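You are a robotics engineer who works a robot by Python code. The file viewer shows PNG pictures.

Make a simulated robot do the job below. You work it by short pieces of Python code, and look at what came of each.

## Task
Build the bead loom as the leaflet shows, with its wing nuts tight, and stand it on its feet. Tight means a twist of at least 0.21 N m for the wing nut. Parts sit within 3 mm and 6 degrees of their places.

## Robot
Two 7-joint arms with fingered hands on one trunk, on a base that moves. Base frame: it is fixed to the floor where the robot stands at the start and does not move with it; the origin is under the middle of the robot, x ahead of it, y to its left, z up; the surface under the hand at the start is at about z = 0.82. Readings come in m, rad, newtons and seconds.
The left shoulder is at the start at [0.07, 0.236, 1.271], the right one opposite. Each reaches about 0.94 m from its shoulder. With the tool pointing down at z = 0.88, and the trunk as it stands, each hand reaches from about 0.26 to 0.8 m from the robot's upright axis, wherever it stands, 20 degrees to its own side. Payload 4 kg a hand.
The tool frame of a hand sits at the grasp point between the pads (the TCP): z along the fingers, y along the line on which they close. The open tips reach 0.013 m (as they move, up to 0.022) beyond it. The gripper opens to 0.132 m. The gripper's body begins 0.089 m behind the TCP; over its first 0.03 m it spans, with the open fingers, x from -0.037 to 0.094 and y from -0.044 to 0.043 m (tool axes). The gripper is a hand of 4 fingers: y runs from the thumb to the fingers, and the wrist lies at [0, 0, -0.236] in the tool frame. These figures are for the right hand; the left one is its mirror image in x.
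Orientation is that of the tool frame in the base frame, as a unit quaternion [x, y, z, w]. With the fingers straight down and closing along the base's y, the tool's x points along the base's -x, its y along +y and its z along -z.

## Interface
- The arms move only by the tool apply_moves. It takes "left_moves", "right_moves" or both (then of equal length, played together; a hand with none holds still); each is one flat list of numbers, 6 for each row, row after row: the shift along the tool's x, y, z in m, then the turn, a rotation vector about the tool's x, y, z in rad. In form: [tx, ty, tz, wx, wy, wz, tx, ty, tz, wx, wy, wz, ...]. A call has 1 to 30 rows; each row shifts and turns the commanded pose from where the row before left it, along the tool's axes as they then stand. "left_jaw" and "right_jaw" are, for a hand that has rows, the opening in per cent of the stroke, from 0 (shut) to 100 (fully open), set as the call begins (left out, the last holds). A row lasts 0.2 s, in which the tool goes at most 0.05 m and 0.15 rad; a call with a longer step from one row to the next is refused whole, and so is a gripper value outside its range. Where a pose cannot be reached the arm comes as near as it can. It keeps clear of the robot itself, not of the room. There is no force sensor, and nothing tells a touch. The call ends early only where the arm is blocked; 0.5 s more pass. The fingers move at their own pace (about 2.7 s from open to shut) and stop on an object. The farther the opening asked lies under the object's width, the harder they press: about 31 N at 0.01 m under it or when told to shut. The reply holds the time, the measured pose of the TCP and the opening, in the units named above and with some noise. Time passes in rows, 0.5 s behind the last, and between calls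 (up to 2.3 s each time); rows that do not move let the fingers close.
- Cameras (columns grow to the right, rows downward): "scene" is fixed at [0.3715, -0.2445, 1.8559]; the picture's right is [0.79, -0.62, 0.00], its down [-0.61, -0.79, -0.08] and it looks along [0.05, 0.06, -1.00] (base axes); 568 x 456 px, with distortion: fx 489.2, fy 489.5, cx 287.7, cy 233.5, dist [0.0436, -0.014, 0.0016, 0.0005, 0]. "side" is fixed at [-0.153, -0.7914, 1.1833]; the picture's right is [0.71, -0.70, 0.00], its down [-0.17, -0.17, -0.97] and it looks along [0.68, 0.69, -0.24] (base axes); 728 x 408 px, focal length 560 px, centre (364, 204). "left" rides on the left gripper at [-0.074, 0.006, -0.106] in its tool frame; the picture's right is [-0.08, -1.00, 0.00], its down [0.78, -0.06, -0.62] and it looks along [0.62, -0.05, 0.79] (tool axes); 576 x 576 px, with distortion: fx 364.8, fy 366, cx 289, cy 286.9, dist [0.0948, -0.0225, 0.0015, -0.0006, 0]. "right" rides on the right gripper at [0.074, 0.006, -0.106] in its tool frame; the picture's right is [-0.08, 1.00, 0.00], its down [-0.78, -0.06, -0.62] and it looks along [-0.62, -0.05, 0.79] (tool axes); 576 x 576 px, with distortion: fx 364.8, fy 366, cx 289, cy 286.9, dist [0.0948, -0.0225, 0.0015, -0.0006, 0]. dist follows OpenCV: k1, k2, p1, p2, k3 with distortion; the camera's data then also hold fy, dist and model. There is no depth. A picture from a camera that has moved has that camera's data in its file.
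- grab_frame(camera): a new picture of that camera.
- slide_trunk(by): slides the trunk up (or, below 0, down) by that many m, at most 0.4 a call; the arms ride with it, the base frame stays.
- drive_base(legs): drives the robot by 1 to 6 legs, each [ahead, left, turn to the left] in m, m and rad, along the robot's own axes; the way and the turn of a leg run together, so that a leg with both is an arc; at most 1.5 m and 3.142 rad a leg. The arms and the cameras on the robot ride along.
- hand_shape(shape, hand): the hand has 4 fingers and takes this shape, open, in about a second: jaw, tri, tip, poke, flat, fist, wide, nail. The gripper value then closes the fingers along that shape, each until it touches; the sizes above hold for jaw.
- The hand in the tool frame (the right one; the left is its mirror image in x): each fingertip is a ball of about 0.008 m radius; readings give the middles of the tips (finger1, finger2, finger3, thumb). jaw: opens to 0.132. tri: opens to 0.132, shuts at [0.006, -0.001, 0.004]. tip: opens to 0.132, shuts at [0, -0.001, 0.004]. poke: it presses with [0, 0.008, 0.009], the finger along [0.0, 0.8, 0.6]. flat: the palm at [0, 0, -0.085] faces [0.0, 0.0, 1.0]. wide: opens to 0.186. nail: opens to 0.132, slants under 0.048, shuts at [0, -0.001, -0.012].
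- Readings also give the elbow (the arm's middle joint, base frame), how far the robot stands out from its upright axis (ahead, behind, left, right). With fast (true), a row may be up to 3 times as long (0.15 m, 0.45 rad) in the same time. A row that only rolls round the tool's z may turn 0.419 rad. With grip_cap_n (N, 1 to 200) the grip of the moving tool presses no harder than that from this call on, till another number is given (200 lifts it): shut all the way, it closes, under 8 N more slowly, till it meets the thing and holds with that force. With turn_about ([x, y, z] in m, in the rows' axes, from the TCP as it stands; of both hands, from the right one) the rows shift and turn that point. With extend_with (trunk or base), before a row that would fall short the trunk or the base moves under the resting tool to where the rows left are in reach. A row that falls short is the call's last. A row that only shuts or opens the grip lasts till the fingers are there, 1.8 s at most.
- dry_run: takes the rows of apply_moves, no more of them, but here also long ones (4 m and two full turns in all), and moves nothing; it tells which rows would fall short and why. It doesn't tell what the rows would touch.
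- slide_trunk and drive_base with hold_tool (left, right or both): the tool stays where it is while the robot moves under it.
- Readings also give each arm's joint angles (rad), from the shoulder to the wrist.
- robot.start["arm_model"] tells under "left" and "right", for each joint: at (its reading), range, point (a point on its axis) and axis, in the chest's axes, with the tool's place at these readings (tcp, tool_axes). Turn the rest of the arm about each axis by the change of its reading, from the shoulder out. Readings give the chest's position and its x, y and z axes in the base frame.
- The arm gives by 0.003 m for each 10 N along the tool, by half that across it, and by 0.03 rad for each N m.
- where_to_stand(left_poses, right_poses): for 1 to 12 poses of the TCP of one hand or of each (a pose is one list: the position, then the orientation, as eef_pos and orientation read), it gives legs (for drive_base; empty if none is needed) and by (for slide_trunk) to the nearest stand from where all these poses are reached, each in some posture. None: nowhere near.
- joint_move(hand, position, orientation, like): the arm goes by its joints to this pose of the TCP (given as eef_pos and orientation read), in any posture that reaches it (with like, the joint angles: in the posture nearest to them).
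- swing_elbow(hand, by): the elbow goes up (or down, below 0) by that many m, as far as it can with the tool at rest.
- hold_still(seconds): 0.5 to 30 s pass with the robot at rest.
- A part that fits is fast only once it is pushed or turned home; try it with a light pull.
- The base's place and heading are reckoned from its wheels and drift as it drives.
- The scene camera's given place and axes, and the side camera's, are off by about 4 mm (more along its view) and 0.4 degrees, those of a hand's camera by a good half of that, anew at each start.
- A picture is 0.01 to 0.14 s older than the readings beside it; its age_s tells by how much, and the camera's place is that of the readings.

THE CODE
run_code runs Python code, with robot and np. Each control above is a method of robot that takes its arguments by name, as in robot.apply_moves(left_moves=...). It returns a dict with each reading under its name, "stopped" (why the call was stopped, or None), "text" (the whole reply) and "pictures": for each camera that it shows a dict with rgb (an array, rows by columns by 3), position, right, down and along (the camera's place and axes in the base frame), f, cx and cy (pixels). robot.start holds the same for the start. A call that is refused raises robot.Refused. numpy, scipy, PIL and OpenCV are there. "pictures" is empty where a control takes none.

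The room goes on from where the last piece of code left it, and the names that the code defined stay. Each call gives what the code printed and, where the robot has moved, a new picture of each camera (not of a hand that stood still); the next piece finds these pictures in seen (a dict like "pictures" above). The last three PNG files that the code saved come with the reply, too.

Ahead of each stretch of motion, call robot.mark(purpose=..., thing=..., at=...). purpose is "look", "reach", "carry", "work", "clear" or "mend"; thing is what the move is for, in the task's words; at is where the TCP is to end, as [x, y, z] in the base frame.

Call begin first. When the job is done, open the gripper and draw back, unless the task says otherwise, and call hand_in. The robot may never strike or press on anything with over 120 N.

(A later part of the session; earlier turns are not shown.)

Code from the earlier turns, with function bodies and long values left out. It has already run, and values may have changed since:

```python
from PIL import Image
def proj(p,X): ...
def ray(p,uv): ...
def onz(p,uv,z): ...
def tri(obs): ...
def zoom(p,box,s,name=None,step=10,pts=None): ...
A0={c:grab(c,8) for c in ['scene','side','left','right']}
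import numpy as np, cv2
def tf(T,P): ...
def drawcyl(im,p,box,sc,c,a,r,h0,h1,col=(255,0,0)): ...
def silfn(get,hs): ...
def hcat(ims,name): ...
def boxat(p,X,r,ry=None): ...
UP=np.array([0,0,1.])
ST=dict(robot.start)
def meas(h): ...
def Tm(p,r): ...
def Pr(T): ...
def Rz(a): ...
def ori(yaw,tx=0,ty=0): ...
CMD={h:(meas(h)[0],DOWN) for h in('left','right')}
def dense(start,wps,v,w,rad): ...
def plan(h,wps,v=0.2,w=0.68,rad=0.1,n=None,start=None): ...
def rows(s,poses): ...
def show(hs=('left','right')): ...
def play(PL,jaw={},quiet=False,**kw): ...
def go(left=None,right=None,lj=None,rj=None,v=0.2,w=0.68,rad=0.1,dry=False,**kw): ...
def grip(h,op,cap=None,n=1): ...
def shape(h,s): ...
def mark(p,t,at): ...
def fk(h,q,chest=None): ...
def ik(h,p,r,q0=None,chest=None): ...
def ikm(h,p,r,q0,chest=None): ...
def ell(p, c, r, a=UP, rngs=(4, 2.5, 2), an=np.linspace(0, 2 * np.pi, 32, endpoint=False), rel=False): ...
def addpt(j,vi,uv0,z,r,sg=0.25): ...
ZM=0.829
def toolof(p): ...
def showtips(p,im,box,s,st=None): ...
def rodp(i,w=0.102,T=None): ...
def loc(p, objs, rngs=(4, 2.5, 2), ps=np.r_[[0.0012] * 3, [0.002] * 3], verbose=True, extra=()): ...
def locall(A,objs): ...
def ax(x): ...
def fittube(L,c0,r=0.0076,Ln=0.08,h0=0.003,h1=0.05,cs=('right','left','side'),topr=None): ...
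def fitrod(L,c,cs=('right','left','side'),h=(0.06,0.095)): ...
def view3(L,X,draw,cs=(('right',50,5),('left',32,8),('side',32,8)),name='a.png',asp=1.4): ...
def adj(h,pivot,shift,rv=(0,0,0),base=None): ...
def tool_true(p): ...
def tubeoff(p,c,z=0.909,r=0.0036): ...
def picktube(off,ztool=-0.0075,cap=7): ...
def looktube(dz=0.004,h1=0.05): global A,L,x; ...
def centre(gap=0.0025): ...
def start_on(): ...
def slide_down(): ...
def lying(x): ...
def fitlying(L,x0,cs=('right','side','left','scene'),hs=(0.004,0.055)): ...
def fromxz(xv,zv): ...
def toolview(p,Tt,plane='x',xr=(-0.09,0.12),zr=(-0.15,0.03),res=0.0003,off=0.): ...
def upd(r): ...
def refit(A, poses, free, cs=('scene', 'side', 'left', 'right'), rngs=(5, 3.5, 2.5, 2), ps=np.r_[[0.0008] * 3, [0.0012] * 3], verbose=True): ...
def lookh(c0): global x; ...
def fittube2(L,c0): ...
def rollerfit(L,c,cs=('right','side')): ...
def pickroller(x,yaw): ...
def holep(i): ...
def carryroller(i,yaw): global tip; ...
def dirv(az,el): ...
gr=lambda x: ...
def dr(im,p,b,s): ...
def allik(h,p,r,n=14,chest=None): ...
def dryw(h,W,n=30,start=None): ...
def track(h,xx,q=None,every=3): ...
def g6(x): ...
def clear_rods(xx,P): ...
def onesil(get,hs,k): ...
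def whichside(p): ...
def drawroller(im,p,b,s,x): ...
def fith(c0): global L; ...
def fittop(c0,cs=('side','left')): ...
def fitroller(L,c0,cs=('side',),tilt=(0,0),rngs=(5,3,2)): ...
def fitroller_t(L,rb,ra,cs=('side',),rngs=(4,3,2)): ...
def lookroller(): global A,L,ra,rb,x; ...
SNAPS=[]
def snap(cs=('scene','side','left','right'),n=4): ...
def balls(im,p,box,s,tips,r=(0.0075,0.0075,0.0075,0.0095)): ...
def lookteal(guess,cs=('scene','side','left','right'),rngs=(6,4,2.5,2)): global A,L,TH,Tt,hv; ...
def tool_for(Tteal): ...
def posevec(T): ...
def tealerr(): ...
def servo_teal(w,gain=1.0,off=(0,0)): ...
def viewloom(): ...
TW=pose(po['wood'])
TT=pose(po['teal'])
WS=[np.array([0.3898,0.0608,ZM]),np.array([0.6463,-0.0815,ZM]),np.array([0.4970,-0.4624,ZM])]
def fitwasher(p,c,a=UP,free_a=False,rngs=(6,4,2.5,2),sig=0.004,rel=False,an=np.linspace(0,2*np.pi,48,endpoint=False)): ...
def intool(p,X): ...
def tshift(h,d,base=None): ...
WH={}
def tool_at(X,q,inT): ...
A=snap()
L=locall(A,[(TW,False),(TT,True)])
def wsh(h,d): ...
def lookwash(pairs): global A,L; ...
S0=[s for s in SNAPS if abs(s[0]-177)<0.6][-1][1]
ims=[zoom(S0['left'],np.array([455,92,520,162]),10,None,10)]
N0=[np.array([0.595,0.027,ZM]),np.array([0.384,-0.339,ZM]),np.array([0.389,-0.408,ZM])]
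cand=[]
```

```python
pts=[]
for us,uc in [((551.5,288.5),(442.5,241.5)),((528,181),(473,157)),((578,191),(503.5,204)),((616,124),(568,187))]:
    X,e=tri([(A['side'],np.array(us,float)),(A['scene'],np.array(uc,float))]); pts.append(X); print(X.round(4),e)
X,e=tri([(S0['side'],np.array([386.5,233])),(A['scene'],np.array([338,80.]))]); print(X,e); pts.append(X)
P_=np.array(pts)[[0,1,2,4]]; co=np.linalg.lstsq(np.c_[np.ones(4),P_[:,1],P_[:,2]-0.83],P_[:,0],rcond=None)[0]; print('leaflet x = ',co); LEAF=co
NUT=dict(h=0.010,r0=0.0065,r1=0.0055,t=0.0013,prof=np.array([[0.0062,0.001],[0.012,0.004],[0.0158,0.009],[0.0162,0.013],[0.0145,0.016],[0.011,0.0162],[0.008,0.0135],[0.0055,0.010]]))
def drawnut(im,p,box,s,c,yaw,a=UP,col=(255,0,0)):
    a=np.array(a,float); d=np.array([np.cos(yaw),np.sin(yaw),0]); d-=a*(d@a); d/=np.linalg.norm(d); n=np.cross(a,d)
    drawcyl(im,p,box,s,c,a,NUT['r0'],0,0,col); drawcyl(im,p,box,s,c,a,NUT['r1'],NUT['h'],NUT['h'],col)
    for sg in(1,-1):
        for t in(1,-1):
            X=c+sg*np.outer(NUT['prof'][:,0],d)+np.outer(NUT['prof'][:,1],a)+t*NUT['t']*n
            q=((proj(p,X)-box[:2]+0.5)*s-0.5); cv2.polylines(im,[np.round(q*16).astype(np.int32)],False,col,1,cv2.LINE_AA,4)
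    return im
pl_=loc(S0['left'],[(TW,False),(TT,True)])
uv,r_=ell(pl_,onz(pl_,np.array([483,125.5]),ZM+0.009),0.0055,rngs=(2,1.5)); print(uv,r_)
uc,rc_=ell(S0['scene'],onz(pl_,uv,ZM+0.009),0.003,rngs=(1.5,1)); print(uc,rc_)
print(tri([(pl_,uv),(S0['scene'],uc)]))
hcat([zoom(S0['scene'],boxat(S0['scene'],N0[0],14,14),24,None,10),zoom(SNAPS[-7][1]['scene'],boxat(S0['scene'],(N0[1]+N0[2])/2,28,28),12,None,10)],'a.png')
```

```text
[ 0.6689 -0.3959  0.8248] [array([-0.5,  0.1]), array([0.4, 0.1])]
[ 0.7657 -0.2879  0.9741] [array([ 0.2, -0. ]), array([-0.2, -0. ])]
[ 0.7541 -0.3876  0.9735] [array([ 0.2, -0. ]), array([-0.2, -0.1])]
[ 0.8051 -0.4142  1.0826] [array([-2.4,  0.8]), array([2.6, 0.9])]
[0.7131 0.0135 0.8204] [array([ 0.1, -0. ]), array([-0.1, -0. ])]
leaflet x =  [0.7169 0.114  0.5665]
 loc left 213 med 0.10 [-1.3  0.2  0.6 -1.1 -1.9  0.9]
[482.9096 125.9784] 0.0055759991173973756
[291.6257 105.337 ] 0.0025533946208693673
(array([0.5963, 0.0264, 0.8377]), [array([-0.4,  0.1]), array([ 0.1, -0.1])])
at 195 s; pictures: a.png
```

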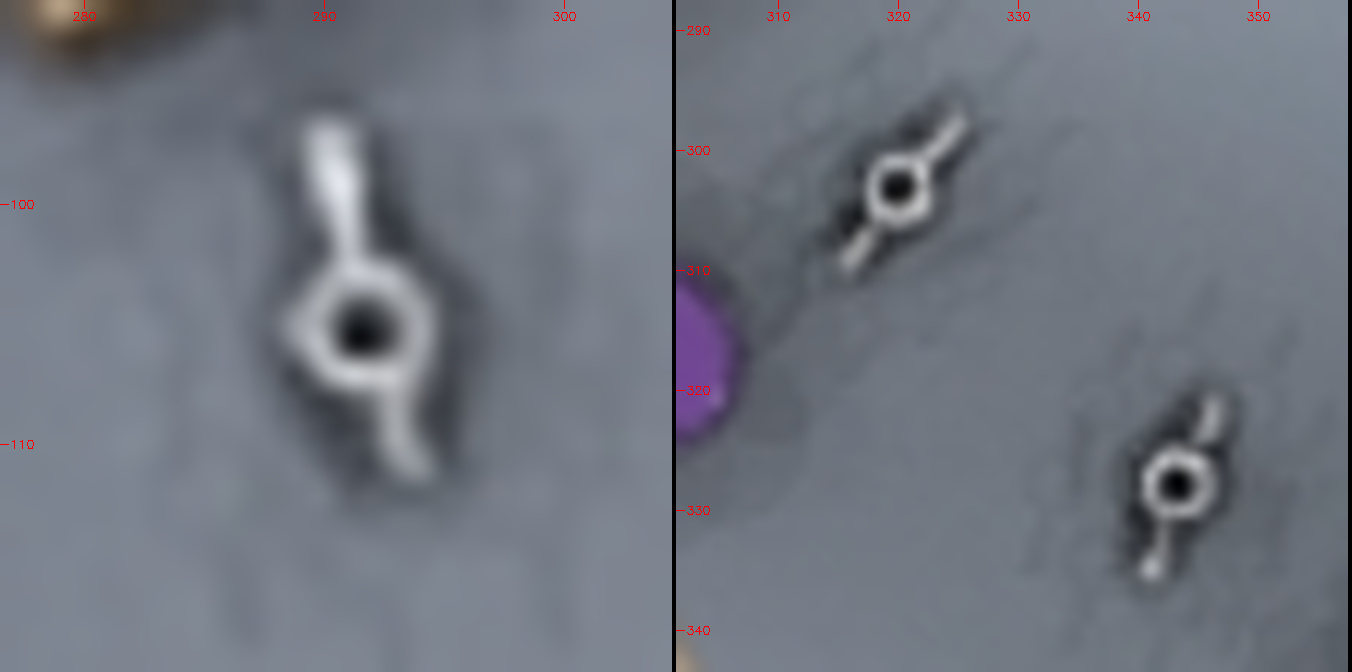

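```python
sc=SNAPS[-7][1]['scene']; NP=[]
for uc,a_,b_ in[((291.6,105.35),(290.1,96.7),(293.7,111.4)),((320,303.2),(325.3,297.2),(315.7,309.7)),((343.3,327.7),(346.4,320.7),(341,335.5))]:
    uc,_=ell(sc,onz(sc,np.array(uc),ZM+0.008),0.003,rngs=(1.5,1)); c=onz(sc,uc,ZM+0.008); a=onz(sc,np.array(a_),ZM+0.014); b=onz(sc,np.array(b_),ZM+0.014)
    yw=np.arctan2(*(a-b)[1::-1]); NP.append((np.r_[c[:2],ZM],yw)); print(c.round(4),round(yw,3),np.linalg.norm(a-b).round(4))
c,yw=NP[0]; c=np.r_[onz(pl_,uv,ZM+0.008)[:2],ZM]; print(c)
d=np.array([np.cos(yw),np.sin(yw),0]); n=np.cross(UP,d); sgn=np.sign((pl_['position']-c)@n)
for u in[(484.5,108),(487,105.5),(491,103.3),(497,102.2),(501,102.6),(500.5,108),(498,113),(496.5,116.5),(493.5,118.7),(474.8,134.5),(474,141),(472.5,148),(470,152.5),(467,152),(466.7,146),(467,135),(467.5,127)]:
    r_=ray(pl_,np.array(u,float)); t=((c+sgn*0.0012*n-pl_['position'])@n)/(r_@n); X=pl_['position']+t*r_-c; print(u,round(X@d*1000,1),round(X[2]*1000,1))
NUT.update(h=0.008)
box=np.array([455,92,520,162]); im=zoom(pl_,box,10,None,10); drawnut(im,pl_,box,10,c,yw)
box2=np.array([440,322,472,356]); im2=zoom(S0['side'],box2,20,None,10); drawnut(im2,S0['side'],box2,20,*NP[2]); hcat([im,im2],'a.png')
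```

```text
[0.5962 0.0266 0.837 ] 1.144 0.0325
[ 0.3862 -0.3372  0.837 ] 0.245 0.0321
[ 0.3924 -0.4059  0.837 ] 0.544 0.0317
[0.5967 0.0257 0.829 ]
(484.5, 108) 5.9 0.1
(487, 105.5) 8.0 0.8
(491, 103.3) 10.9 3.0
(497, 102.2) 14.8 7.3
(501, 102.6) 17.0 10.8
(500.5, 108) 15.7 13.5
(498, 113) 13.3 14.4
(496.5, 116.5) 11.8 15.2
(493.5, 118.7) 9.6 14.1
(474.8, 134.5) -6.2 8.0
(474, 141) -8.1 11.5
(472.5, 148) -10.6 14.6
(470, 152.5) -13.5 15.3
(467, 152) -15.8 12.3
(466.7, 146) -14.8 8.1
(467, 135) -12.3 1.2
(467.5, 127) -10.3 -3.7
at 195 s; pictures: a.png
```

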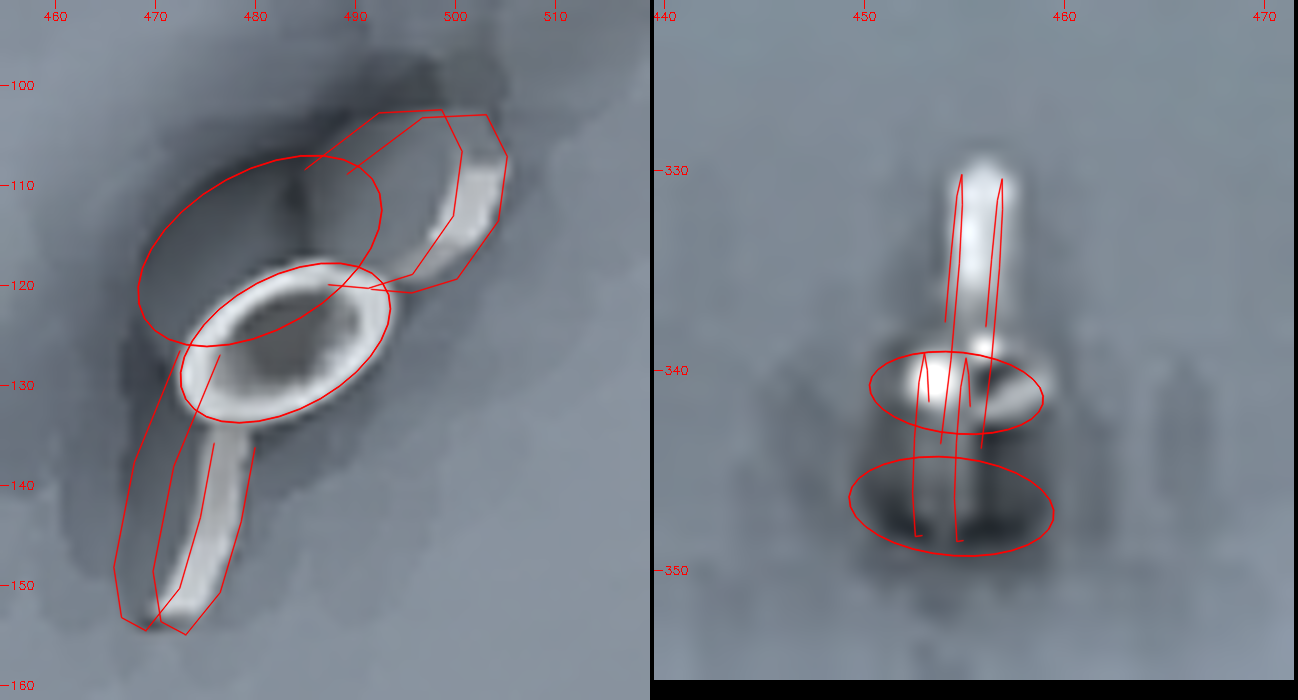

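```python
NUT['prof']=np.array([[6,0.5],[8,1],[11,3.1],[14.8,7.3],[16.4,11],[15.7,13.8],[13.3,15.5],[11,15.2],[8.1,11.5],[5.8,8]])*0.001
NP[0]=(np.array([0.5964,0.0262,ZM]),NP[0][1])
mark('clear','washer',CMD['right'][0]+[0,0,0.045])
PL={h:[CMD[h]]*2+plan(h,[wsh(h,[0,0,18]),wsh(h,d)],v=0.09,rad=0.08) for h,d in(('left',[6,0,36]),('right',[0,-8,45]))}
play(PL,{'left':0.028,'right':0.028},grip_cap_n=10)
A=snap(); hcat([zoom(A[c],boxat(A[c],rodp(i,0.092),60,60),5,None,20) for c,i in(('left',-1),('right',1))],'a.png')
mark('reach','wing nut',NP[2][0]+[0,0,0.016])
shape('right','tip')
def nutgrasp(c,yaw,dz=0.0,r=0.012): 
    q=ori(yaw); return (np.array(c)+[0,0,0.0162+dz]-q.apply([r,-0.0005,0]),q)
gR=nutgrasp(NP[2][0],NP[2][1]+np.pi,0.022); qL=ori(1.3)
WR=[(np.array([0.385,-0.36,0.965]),ori(2.6)),(np.r_[gR[0][:2],0.92],ori(3.45)),(np.r_[gR[0][:2],0.885],gR[1]),(gR[0],gR[1],0.06)]
WL=[(np.array([0.53,-0.045,0.955]),qL),(np.r_[WS[1][:2]+[-0.01,0],0.895],qL),(WS[1]+[0.001,-0.001,0.014],qL,0.07)]
go(left=WL,right=WR,dry=True,rad=0.15)
xl=plan('left',WL,rad=0.15); xr_=plan('right',WR,rad=0.15); print(len(xl),len(xr_))
track('left',xl); track('right',xr_); print(robot.start['arm_model']['right']['range'])
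```

```text
t 197.7 rows 6
left pos [ 0.4143 -0.0176  0.964 ] err mm [-2.9  3.7  1. ] rot err mrad [ 2.8 -0.5  1. ] open 0.0278 j [ 1.88  0.14 -1.87  1.94 -1.23  0.19 -0.15]
right pos [ 0.3777 -0.2676  0.9724] err mm [1.  0.8 0.8] rot err mrad [5.7 2.8 1. ] open 0.0278 j [ 2.06  1.02 -2.1   2.38 -1.32  0.1  -0.25]
None 0.1308 [[ 0.0227  0.1021 -0.0125]
 [-0.0001  0.072   0.0062]
 [-0.0234  0.1017 -0.0122]
 [ 0.0004 -0.0731  0.0046]]
19 left hand would fall short: row 10 (row 10: joint 2, 3 at its end (1 is at the shoulder); short by 0.014 m and 0.0 rad; another posture of the arm reaches the last pose; with extend_with the robot looks for a place from which the rows are in reach)
left fingertips at the last pose, as now bent (base frame): [[0.554, -0.031, 0.856], [0.625, -0.075, 0.854], [0.541, -0.075, 0.856], [0.669, -0.087, 0.856]]
right fingertips at the last pose, as now bent (base frame): [[0.454, -0.487, 0.878], [0.419, -0.473, 0.861], [0.415, -0.51, 0.879], [0.344, -0.349, 0.862]]
12 19
   [ 0.43  -0.024  0.962] [ 1.87  0.12 -1.88  1.86 -1.22  0.2  -0.2 ] 0.0 [0.41 0.25 1.36] [ 0.43 -0.02  1.2 ]
   [ 0.532 -0.047  0.949] [ 1.83 -0.02 -1.99  1.4  -1.2   0.33 -0.42] 0.0 [0.41 0.2  1.35] [ 0.53 -0.05  1.19]
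   [ 0.624 -0.077  0.899] [ 1.68 -0.35 -2.31  0.7  -1.09  0.64 -0.67] 0.0 [0.39 0.09 1.28] [ 0.62 -0.08  1.14]
   [ 0.644 -0.082  0.858] [ 1.63 -0.4  -2.57  0.66 -0.8   0.78 -0.47] 9.2 [0.39 0.08 1.26] [ 0.64 -0.07  1.1 ]
   [ 0.647 -0.082  0.843] [ 1.59 -0.4  -2.57  0.62 -0.81  0.76 -0.5 ] 12.7 [0.38 0.08 1.25] [ 0.64 -0.07  1.08]
   [ 0.377 -0.273  0.971] [ 2.07  1.03 -2.11  2.37 -1.32  0.1  -0.32] 0.0 [ 0.26 -0.52  1.35] [ 0.38 -0.27  1.21]
   [ 0.38  -0.305  0.969] [ 2.09  1.13 -2.15  2.34 -1.35  0.09 -0.82] 0.0 [ 0.23 -0.54  1.34] [ 0.38 -0.31  1.21]
   [ 0.383 -0.341  0.966] [ 2.12  1.22 -2.18  2.28 -1.39  0.08 -1.36] 0.0 [ 0.2  -0.55  1.33] [ 0.38 -0.34  1.2 ]
   [ 0.384 -0.371  0.955] [ 2.13  1.29 -2.22  2.23 -1.4   0.05 -1.89] 0.0 [ 0.18 -0.56  1.32] [ 0.38 -0.37  1.19]
   [ 0.383 -0.396  0.934] [ 2.11  1.35 -2.26  2.18 -1.37 -0.   -2.4 ] 0.0 [ 0.17 -0.57  1.3 ] [ 0.38 -0.4   1.17]
   [ 0.382 -0.412  0.899] [ 2.05  1.36 -2.32  2.12 -1.28 -0.06 -2.88] 0.0 [ 0.16 -0.57  1.29] [ 0.38 -0.41  1.13]
   [ 0.382 -0.413  0.867] [ 1.98  1.33 -2.36  2.08 -1.18 -0.1  -3.  ] 0.0 [ 0.17 -0.57  1.29] [ 0.38 -0.41  1.1 ]
[[-1.15192, 2.96706], [-0.40143, 2.56563], [-2.56563, 2.56563], [0.03491, 2.51327], [-1.46608, 1.46608], [-2.00713, 2.00713], [-3.00197, 3.00197]]
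at 199 s; pictures: scene, right, left, side, a.png
```

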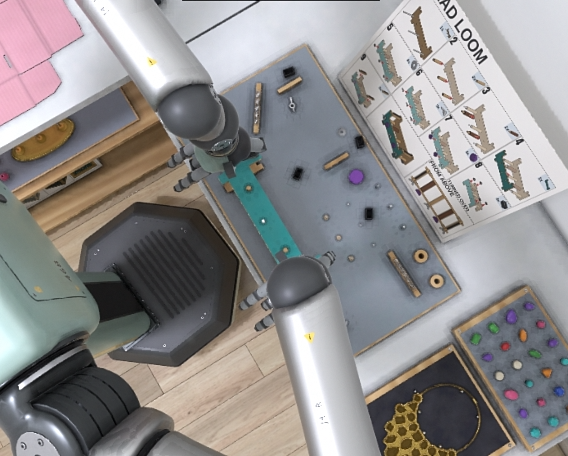

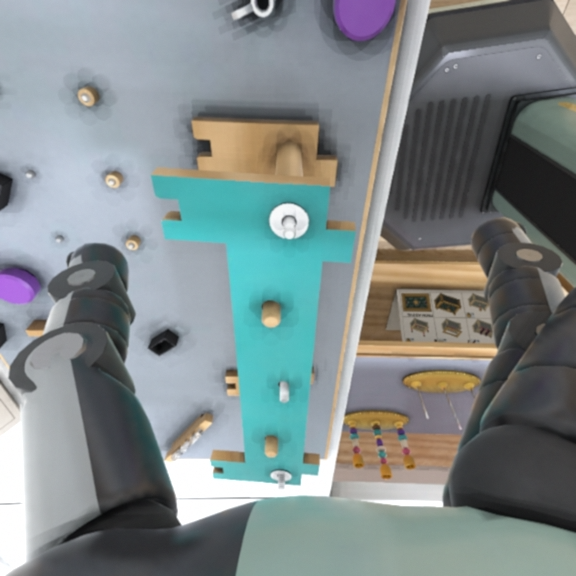

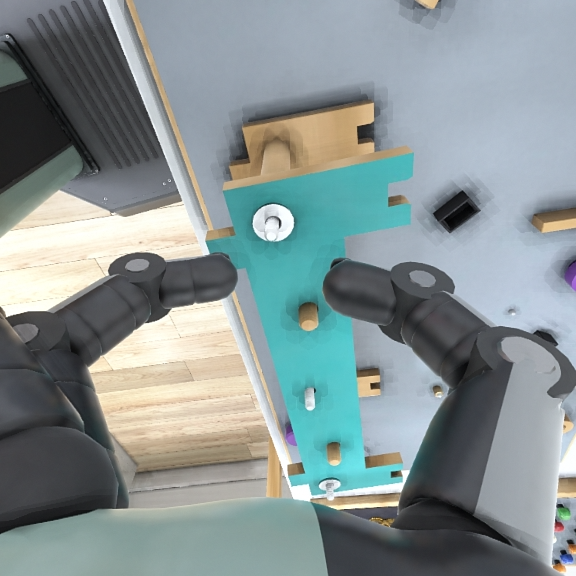

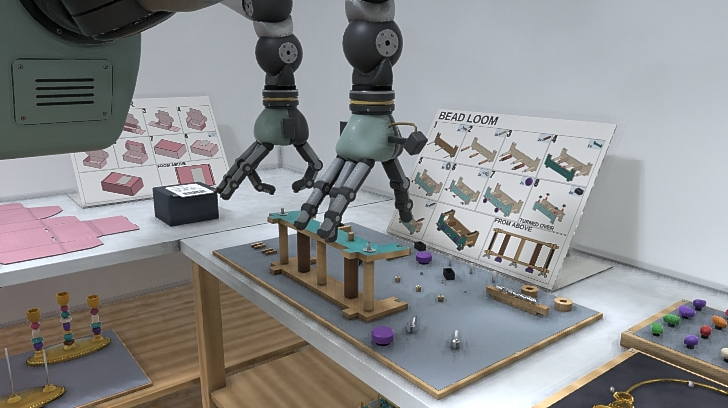

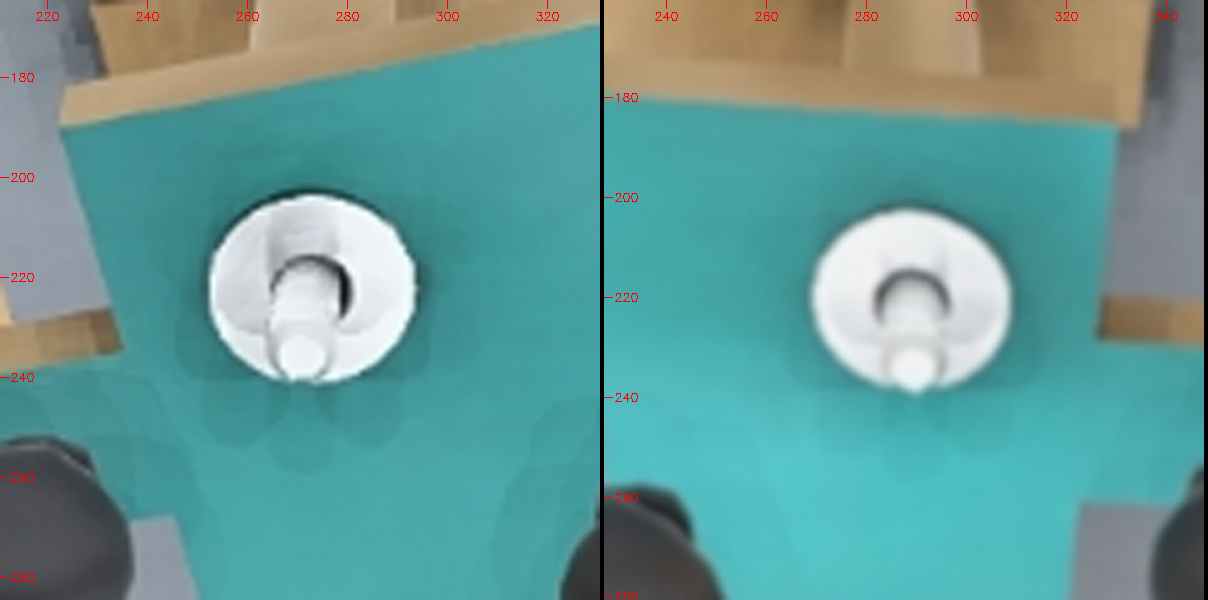

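```python
for dz in(0,-0.05,-0.1):
    ch=np.array(ST['chest position'])+[0,0,dz]; print(dz)
    allik('left',WS[1]+[0,0,-0.002],ori(1.3),chest=ch)
print('right'); allik('right',WS[1]+[0,0,-0.002],ori(1.3));
print(robot.start['arm_model']['left']['range'])
print(robot.where_to_stand(left_poses=[list(WS[1])+list(ori(1.3).as_quat()),list(rodp(0,0.1))+list(ori(1.3).as_quat())])['text'])
```

```text
0
    left [ 1.04 -0.36 -0.3   0.39 -0.69 -1.44 -2.27] mg 0.04 elbow [0.36 0.11 1.13]
-0.05
    left [ 1.12 -0.36 -0.22  0.39 -0.96 -1.52 -2.04] mg 0.04 elbow [0.37 0.11 1.11]
-0.1
    left [ 1.23 -0.38 -0.11  0.33 -1.14 -1.59 -1.88] mg 0.02 elbow [0.38 0.1  1.09]
right
    right [ 1.44  0.06 -1.84  0.77 -1.28  0.1  -0.56] mg 0.18 elbow [ 0.42 -0.23  1.22]
    right [ 0.8  -0.2  -0.45  0.84  1.17 -1.77  2.7 ] mg 0.20 elbow [ 0.33 -0.15  1.06]
    right [ 0.72 -0.19  0.04  0.99 -0.84 -1.8  -1.94] mg 0.21 elbow [ 0.32 -0.17  1.03]
    right [ 0.81 -0.18  0.09  0.84 -1.18 -1.77 -1.63] mg 0.22 elbow [ 0.34 -0.18  1.06]
[[-1.15192, 2.96706], [-0.40143, 2.56563], [-2.56563, 2.56563], [0.03491, 2.51327], [-1.46608, 1.46608], [-2.00713, 2.00713], [-3.00197, 3.00197]]
legs: [[0.0, 0.0, -0.524]]
by: 0.0
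at 199 s; pictures: scene, side
```

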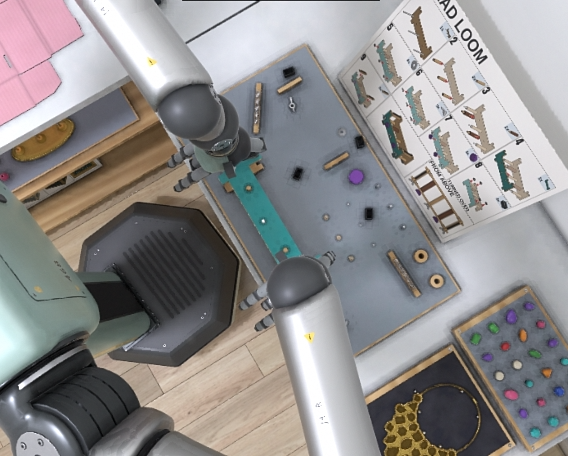

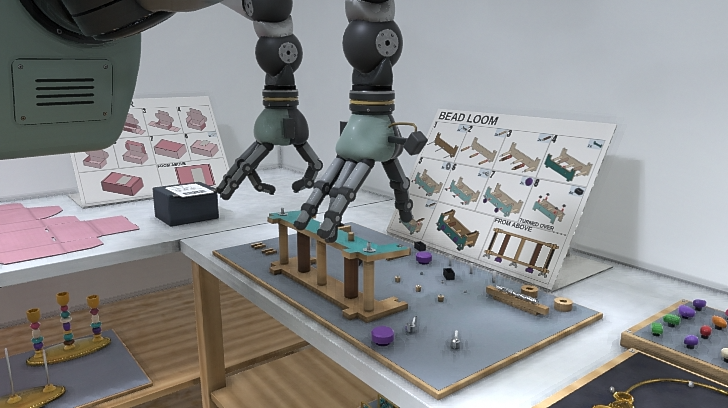

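```python
mark('reach','washer',WS[1]+[0,0,0.004])
shape('right','nail')
qR=ori(1.3)
WR=[(np.array([0.50,-0.18,0.965]),qR),(np.r_[WS[1][:2]+[-0.025,-0.005],0.92],qR),(np.r_[WS[1][:2]+[-0.003,0],0.875],qR,0.1),(WS[1]+[0.001,-0.001,0.012],qR,0.06)]
WL=[(np.array([0.425,0.075,0.975]),ori(1.42,0,0.42),0.12)]
go(left=WL,right=WR,dry=True,rad=0.15,v=0.16)
xr_=plan('right',WR,rad=0.15,v=0.16); track('right',xr_,every=2)
```

```text
None 0.1312 [[ 0.023   0.1027 -0.0123]
 [ 0.0005  0.0731  0.0052]
 [-0.0234  0.1017 -0.0122]
 [-0.0008 -0.0759  0.0029]]
17 every row is in reach
left fingertips at the last pose, as now bent (base frame): [[0.326, 0.118, 0.977], [0.402, 0.084, 0.985], [0.32, 0.076, 0.996], [0.448, 0.078, 0.987]]
right fingertips at the last pose, as now bent (base frame): [[0.541, -0.076, 0.853], [0.576, -0.062, 0.836], [0.554, -0.032, 0.853], [0.72, -0.102, 0.838]]
   [ 0.386 -0.262  0.971] [ 2.05  0.99 -2.1   2.34 -1.31  0.1  -0.23] 0.0 [ 0.27 -0.51  1.35] [ 0.39 -0.26  1.21]
   [ 0.431 -0.229  0.969] [ 2.    0.83 -2.07  2.18 -1.27  0.13 -0.14] 0.0 [ 0.31 -0.47  1.36] [ 0.43 -0.23  1.2 ]
   [ 0.482 -0.193  0.965] [ 1.94  0.67 -2.04  1.98 -1.25  0.17 -0.07] 0.0 [ 0.35 -0.43  1.36] [ 0.48 -0.19  1.2 ]
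   [ 0.532 -0.156  0.953] [ 1.88  0.51 -2.03  1.75 -1.22  0.21 -0.08] 0.0 [ 0.38 -0.38  1.35] [ 0.53 -0.16  1.19]
   [ 0.58  -0.118  0.935] [ 1.82  0.33 -2.05  1.49 -1.19  0.27 -0.15] 0.0 [ 0.4  -0.32  1.34] [ 0.58 -0.12  1.17]
   [ 0.621 -0.089  0.913] [ 1.75  0.17 -2.1   1.21 -1.16  0.34 -0.24] 0.0 [ 0.42 -0.27  1.32] [ 0.62 -0.09  1.15]
   [ 0.64  -0.082  0.881] [ 1.68  0.09 -2.14  1.05 -1.12  0.37 -0.29] 0.0 [ 0.42 -0.24  1.29] [ 0.64 -0.08  1.12]
   [ 0.646 -0.082  0.854] [ 1.63  0.06 -2.17  0.97 -1.09  0.38 -0.32] 0.0 [ 0.42 -0.23  1.27] [ 0.65 -0.08  1.09]
   [ 0.647 -0.082  0.841] [ 1.6   0.04 -2.19  0.93 -1.07  0.38 -0.33] 0.0 [ 0.42 -0.23  1.26] [ 0.65 -0.08  1.08]
at 200 s; pictures: scene, side
```

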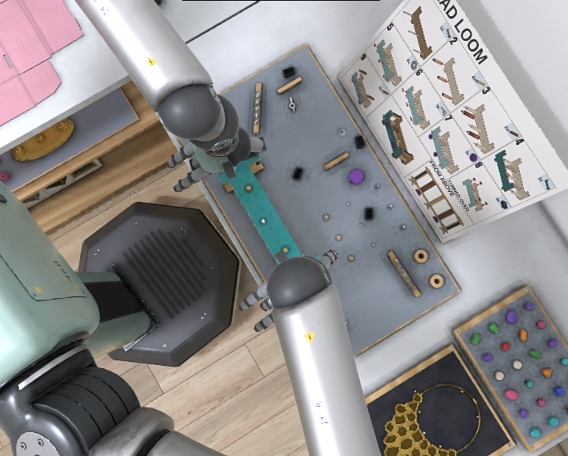

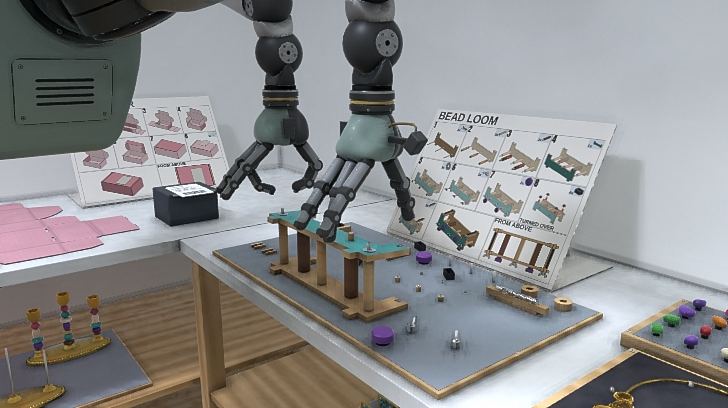

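```python
go(left=WL,right=WR,rj=0.028,rad=0.15,v=0.16,grip_cap_n=10)
A=snap(); p=A['right']; X,a=fitwasher(p,WS[1]+[0,0,0.0016],rngs=(8,5,3,2)); X0=onz(p,proj(p,X),ZM+0.0016)
print('on plane',X0.round(4),'fit',X.round(4),'in tool',intool(p,X0).round(4),intool(p,X).round(4),np.array(ST['right_fingertips']))
box=boxat(p,X,120,80); im=zoom(p,box,4,None,20); drawcyl(im,p,box,4,X,UP,0.009,0,0); Image.fromarray(im).save('a.png')
```

```text
t 204.1 rows 17
left pos [0.422  0.0765 0.9754] err mm [-3.   1.5  0.4] rot err mrad [-0.1 -0.5 -1.1] open 0.0278 j [ 1.76  0.79 -1.84  2.16 -0.99  0.18 -0.32]
right pos [ 0.6464 -0.081   0.8418] err mm [-0.9  1.5  0.8] rot err mrad [6.  2.  2.6] open 0.0302 j [ 1.59  0.06 -2.15  0.94 -1.09  0.35 -0.34]
  fit: [('right', 48, 0.07), ('right', 20, 0.22)]
on plane [ 0.6457 -0.079   0.8306] fit [ 0.6455 -0.0795  0.8314] in tool [-0.0006  0.0007  0.012 ] [-0.0002  0.0007  0.0112] [[ 0.023   0.1027 -0.0123]
 [-0.0009  0.0217 -0.0105]
 [-0.0234  0.1017 -0.0122]
 [ 0.0006 -0.0241 -0.0128]]
at 204 s; pictures: scene, right, left, side, a.png
```

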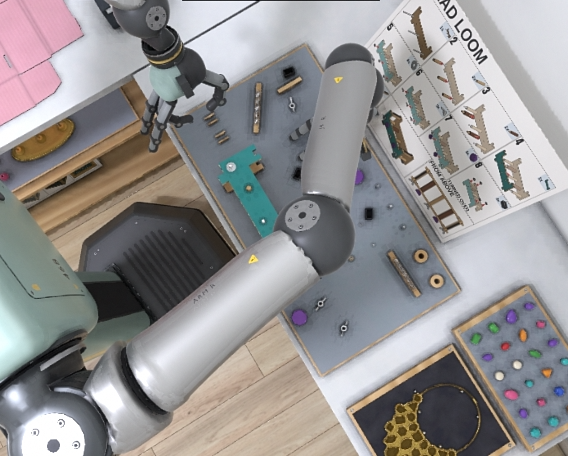

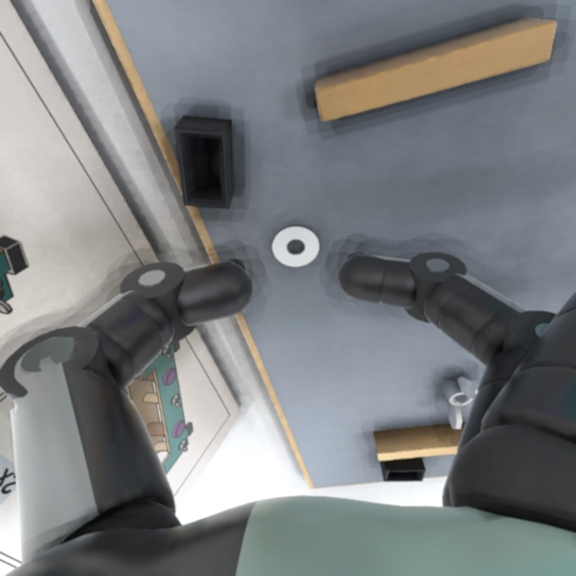

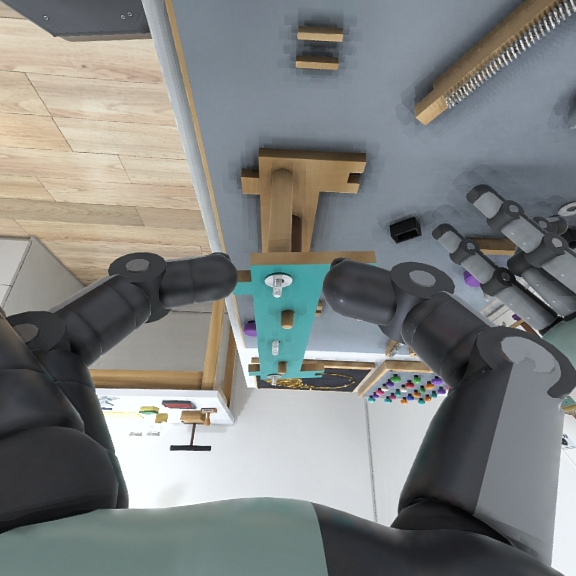

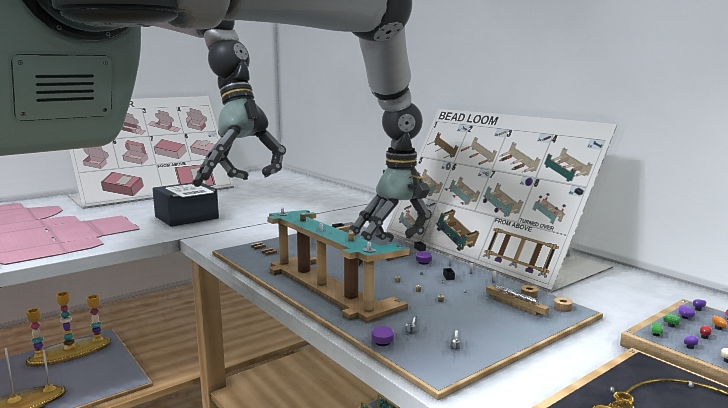

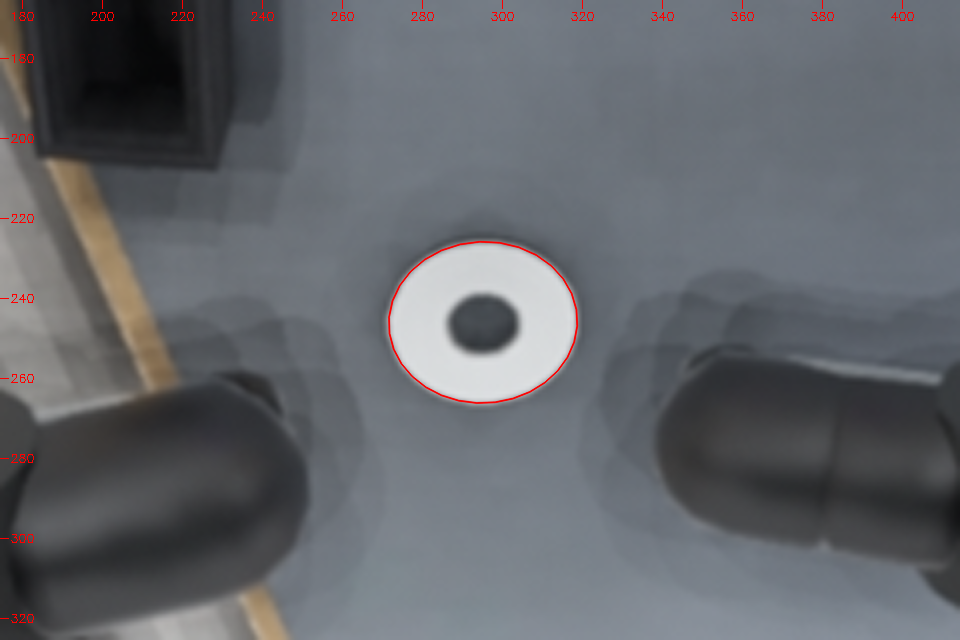

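```python
mark('reach','washer',WS[1])
go(right=[tshift('right',[-0.0003,0.001,0.011]),tshift('right',[-0.0003,0.001,0.0152])+(0.025,)],v=0.05,rad=0.05)
play({'right':[CMD['right']]},{'right':0},grip_cap_n=5)
mark('carry','washer',rodp(0,0.107))
play({h:[(CMD[h][0]+[0,0,0.008*k],CMD[h][1]) for k in(1,2,3)] for h in('right',)})
print(np.array(ST['right_fingertips']))
A=snap(); c='right'
p=A[c]; T=toolof(p); X,a=fitwasher(p,tf(T,[0,-0.001,-0.003]),free_a=True); WH[c]=intool(p,X); print(c,WH[c].round(4),a.round(3))
box=boxat(p,X,90,50); s=5; im=zoom(p,box,s,None,20); drawcyl(im,p,box,s,X,a,0.009,0,0); drawcyl(im,p,box,s,X,a,0.0033,0,0); Image.fromarray(im).save('a.png')
```

```text
t 205.1 rows 3
right pos [ 0.6461 -0.0804  0.8276] err mm [-0.3  1.5  1.8] rot err mrad [6.  2.  2.6] open 0.0296 j [ 1.56  0.05 -2.16  0.91 -1.07  0.35 -0.35]
t 207.8 rows 1
right pos [ 0.6446 -0.0801  0.8283] err mm [-1.8  1.8  2.5] rot err mrad [ 8.7 21.7  2.6] open 0.0003 j [ 1.56  0.04 -2.17  0.89 -1.08  0.37 -0.36]
t 208.8 rows 3
right pos [ 0.6457 -0.0811  0.8504] err mm [-0.7  0.8  0.6] rot err mrad [6.  2.  2.6] open 0.0 j [ 1.61  0.07 -2.14  0.96 -1.11  0.35 -0.34]
[[ 0.0229  0.0837  0.001 ]
 [ 0.0001  0.0045 -0.0119]
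 [-0.0231  0.0917 -0.0031]
 [ 0.0001 -0.0095 -0.0136]]
  fit: [('right', 13, 1.29), ('right', 17, 0.38)]
right [-0.0014 -0.0004  0.0015] [0.07  0.465 0.883]
at 209 s; pictures: scene, right, side, a.png
```

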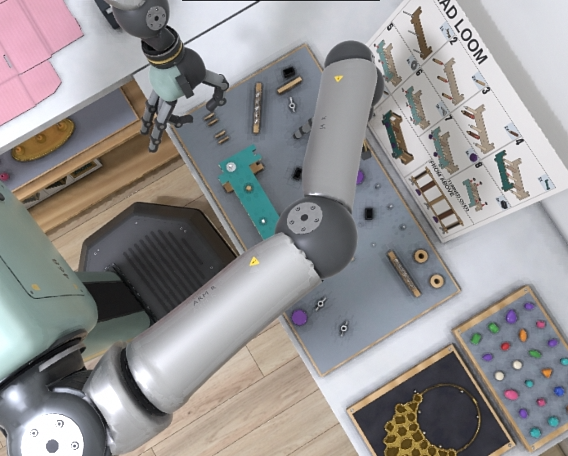

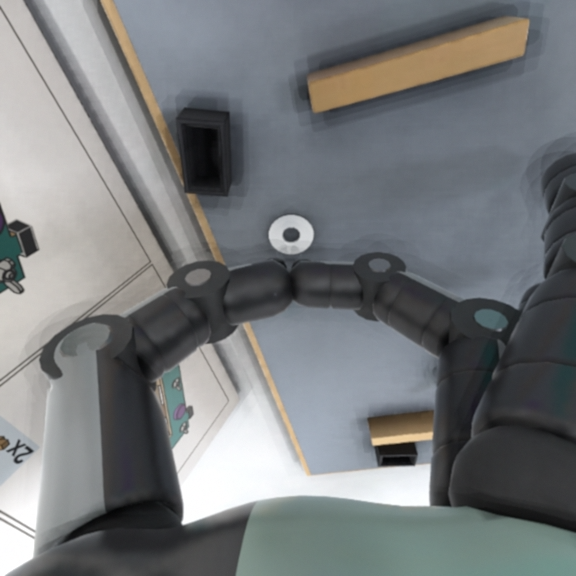

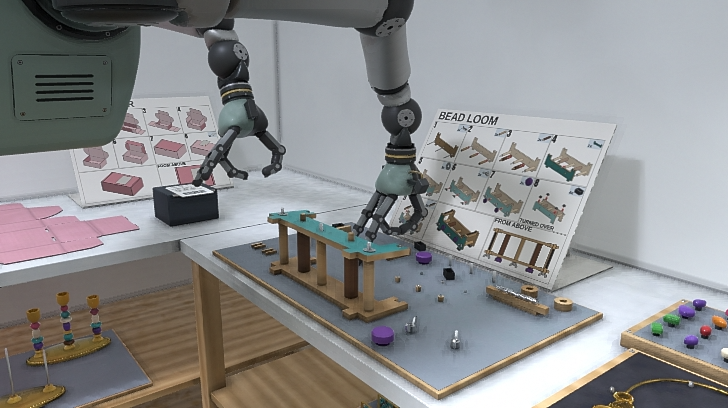

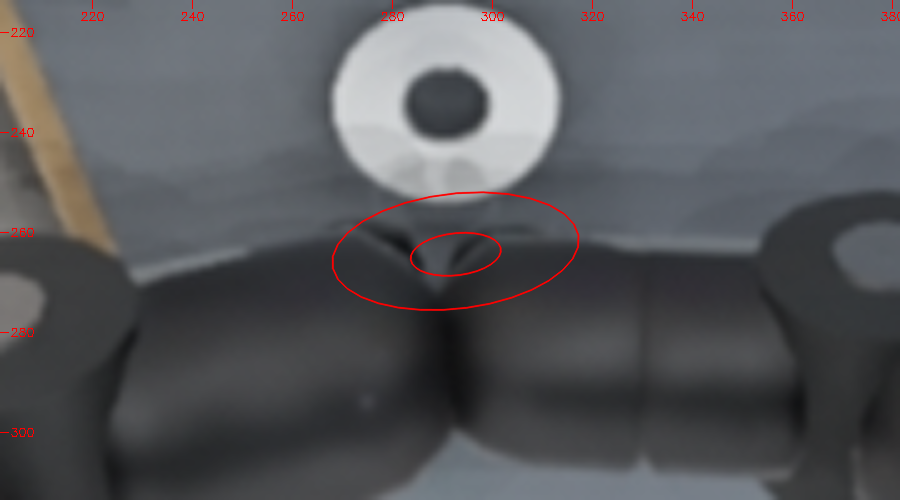

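```python
p=A['right']; X,a=fitwasher(p,onz(p,np.array([291,234.]),ZM+0.0016)); X0=onz(p,proj(p,X),ZM+0.0016); w=(intool(p,X0)+intool(p,X))/2; print(intool(p,X0),intool(p,X))
mark('mend','washer',WS[1])
d=np.array([w[0],w[1]+0.0008,0.026+0.0003])
go(right=[tshift('right',d*[1,1,0.75])+(0.03,),tshift('right',d)+(0.02,)],rj=0.028,rad=0.05,grip_cap_n=10)
A=snap(('right','side')); p=A['right']; X,a=fitwasher(p,X); X0=onz(p,proj(p,X),ZM+0.0016); print(intool(p,X0),intool(p,X)); print(np.array(ST['right_fingertips']))
box=boxat(p,X,90,50); zoom(p,box,5,'a.png',20);
```

```text
fit: [('right', 48, 0.07), ('right', 20, 0.25)]
[-0.0003 -0.001   0.0207] [ 0.0001 -0.001   0.02  ]
t 210.5 rows 6
right pos [ 0.6464 -0.0816  0.8268] err mm [-0.2  0.3  3.3] rot err mrad [6.  2.  2.6] open 0.0285 j [ 1.56  0.05 -2.16  0.91 -1.08  0.34 -0.35]
  fit: [('right', 48, 0.08), ('right', 20, 0.39)]
[-0.0008 -0.0001 -0.0036] [-0.0001 -0.0001 -0.0045]
[[ 0.0231  0.1035 -0.0128]
 [ 0.0002  0.0214 -0.0118]
 [-0.0231  0.1008 -0.0114]
 [ 0.0002 -0.0241 -0.0133]]
at 210 s; pictures: scene, right, side, a.png
```

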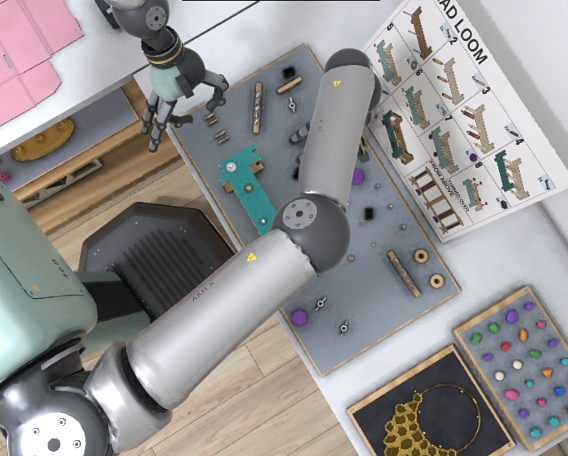

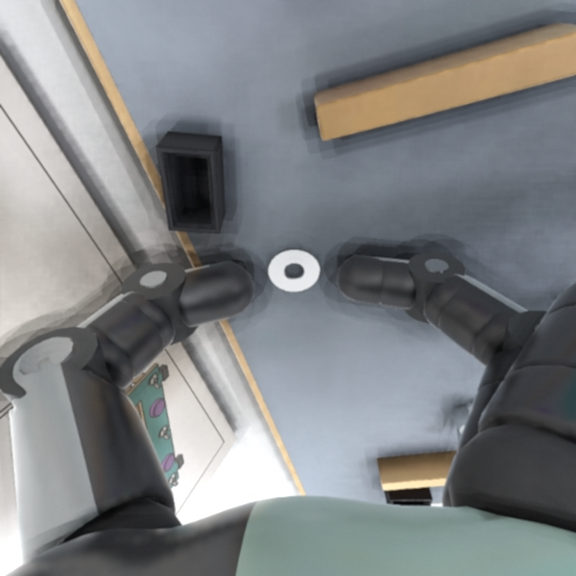

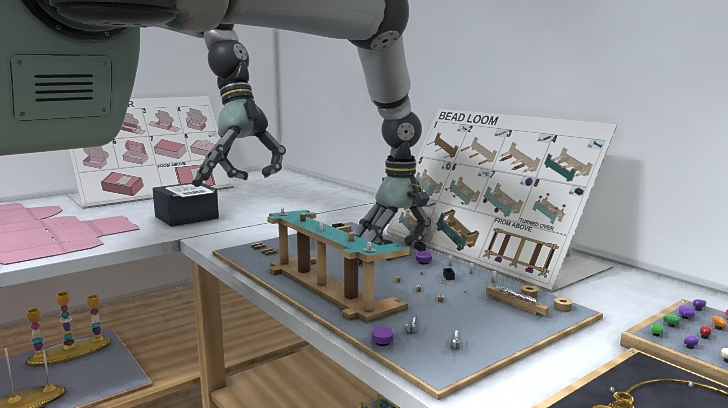

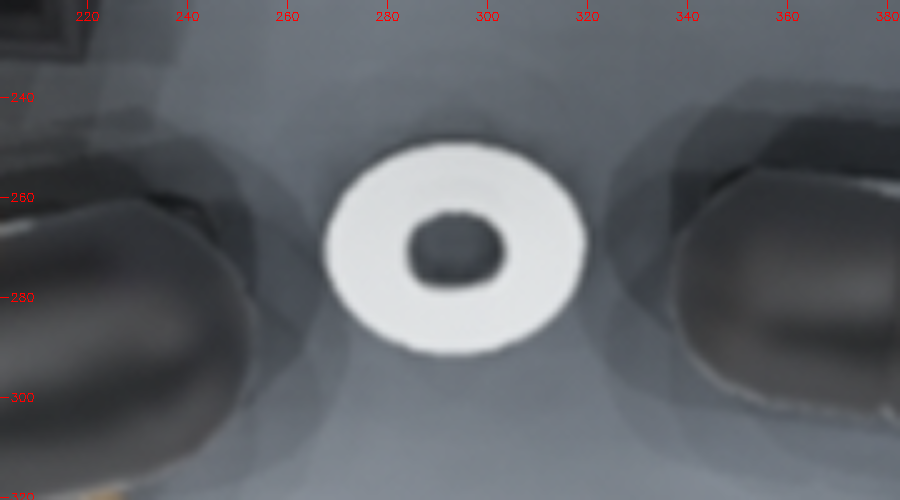

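```python
play({'right':[CMD['right']]},{'right':0},grip_cap_n=5)
print(np.array(ST['right_fingertips']))
if ST['right_opening']>0.006:
    mark('carry','washer',rodp(0,0.107))
    play({h:[(CMD[h][0]+[0,0,0.008*k],CMD[h][1]) for k in(1,2,3)] for h in('right',)})
A=snap(); c='right'
p=A[c]; T=toolof(p); X,a=fitwasher(p,tf(T,[0,-0.001,-0.003]),free_a=True); WH[c]=intool(p,X); print(c,WH[c].round(4),a.round(3))
box=boxat(p,X,90,50); s=5; im=zoom(p,box,s,None,20); drawcyl(im,p,box,s,X,a,0.009,0,0); drawcyl(im,p,box,s,X,a,0.0033,0,0); Image.fromarray(im).save('a.png')
```

```text
t 211.3 rows 1
right pos [ 0.6479 -0.081   0.8257] err mm [1.3 0.9 2.2] rot err mrad [ 4.  -2.   2.6] open 0.0194 j [ 1.56  0.05 -2.16  0.91 -1.08  0.34 -0.35]
[[ 0.0231  0.1035 -0.0128]
 [ 0.0001  0.016  -0.0114]
 [-0.023   0.1035 -0.011 ]
 [-0.0006 -0.0202 -0.0119]]
t 212.4 rows 3
right pos [ 0.6457 -0.0805  0.8476] err mm [-0.9  1.4  0.1] rot err mrad [4.8 3.6 2.6] open 0.0094 j [ 1.6   0.07 -2.14  0.96 -1.11  0.34 -0.34]
  fit: [('right', 39, 0.2), ('right', 20, 0.21)]
right [ 0.0012 -0.0024 -0.0053] [0.029 0.013 0.999]
at 212 s; pictures: scene, right, side, a.png
```

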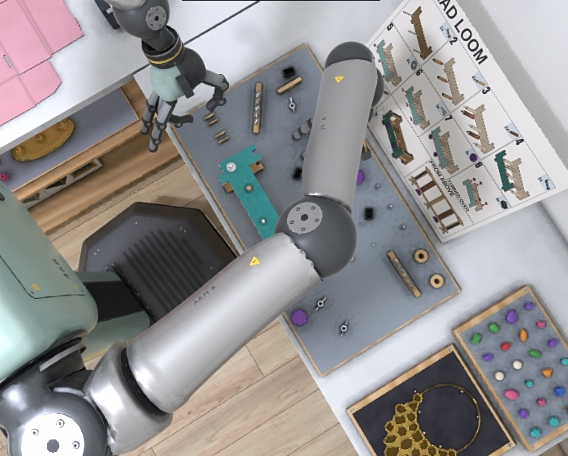

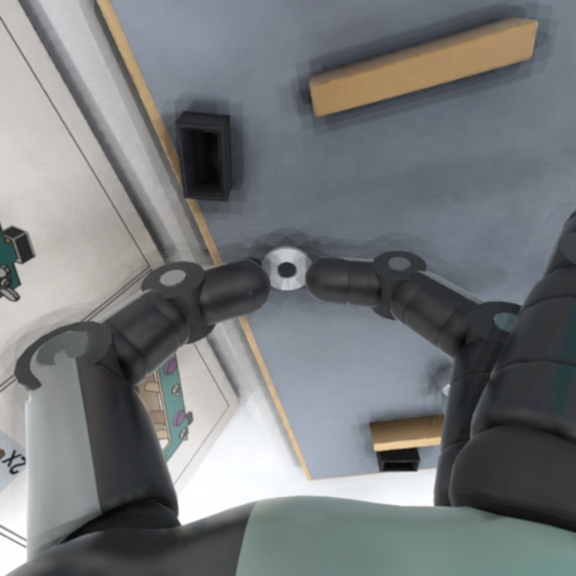

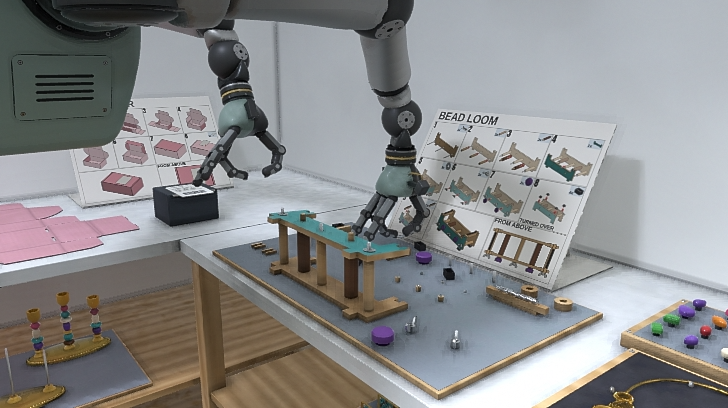

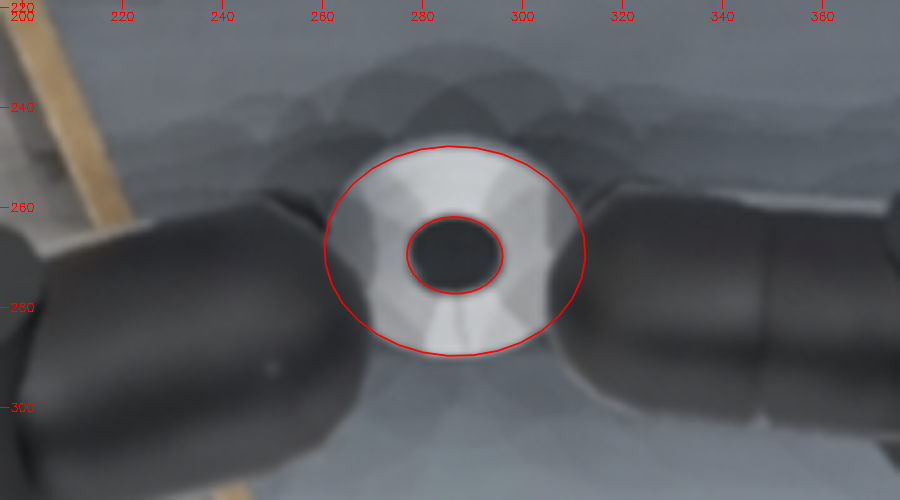

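```python
WH['right']=np.array([0.0006,-0.0024,-0.004]); qR=ori(1.45)
tr=tool_at(rodp(0,0.1025)+[0,0,0.004],qR,WH['right']); pr_=CMD['right'][0]
WR=[(pr_+[-0.015,-0.003,0.05],None),(np.r_[0.575,-0.098,0.962],ori(1.36)),(np.r_[tr[0][:2]+[0.012,0.002],0.962],qR,0.12),(tr[0]+[0,0,0.006],qR,0.05),(tr[0],qR,0.03)]
mark('carry','washer',tr[0])
x=plan('right',WR,v=0.1,rad=0.16); print(np.array([a[0] for a in x]).round(3))
play({'right':x})
lookwash([('right',0)])
p=L['left']; box=boxat(p,rodp(0,0.105),24,20); im=zoom(p,box,14,None,10); drawcyl(im,p,box,14,rodp(0,0),UP,0.003,0.0892,0.1025,(0,255,0)); Image.fromarray(im).save('c.png')
```

```text
[[ 0.645 -0.082  0.854]
 [ 0.641 -0.083  0.867]
 [ 0.635 -0.084  0.884]
 [ 0.627 -0.086  0.9  ]
 [ 0.615 -0.089  0.916]
 [ 0.603 -0.092  0.93 ]
 [ 0.59  -0.094  0.944]
 [ 0.576 -0.098  0.955]
 [ 0.558 -0.102  0.961]
 [ 0.537 -0.107  0.962]
 [ 0.514 -0.112  0.962]
 [ 0.492 -0.117  0.962]
 [ 0.47  -0.123  0.962]
 [ 0.448 -0.128  0.962]
 [ 0.426 -0.133  0.962]
 [ 0.409 -0.137  0.959]
 [ 0.399 -0.139  0.954]
 [ 0.394 -0.14   0.947]
 [ 0.393 -0.14   0.943]
 [ 0.392 -0.14   0.941]]
t 216.7 rows 20
right pos [ 0.3915 -0.1393  0.9405] err mm [-0.9  0.5 -0.2] rot err mrad [ 1.7  4.2 -2.4] open 0.0094 j [ 1.88  0.59 -1.99  2.27 -1.22  0.05  0.18]
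 loc left 171 med 0.12 [ 0.9  0.7 -0.9 -0.8 -4.4  1.8]
 loc right 118 med 0.17 [ 0.1  0.  -1.6 -2.4 -5.1  1.8]
  fit: [('right', 43, 0.35), ('right', 20, 0.33)]
right [ 0.3939 -0.1401  0.945 ] [ 0.018 -0.029  0.999] inT [-0.0008 -0.0027 -0.0025] d [-0.8  0.6  4.3]
at 217 s; pictures: scene, right, side, a.png, b.png, c.png
```

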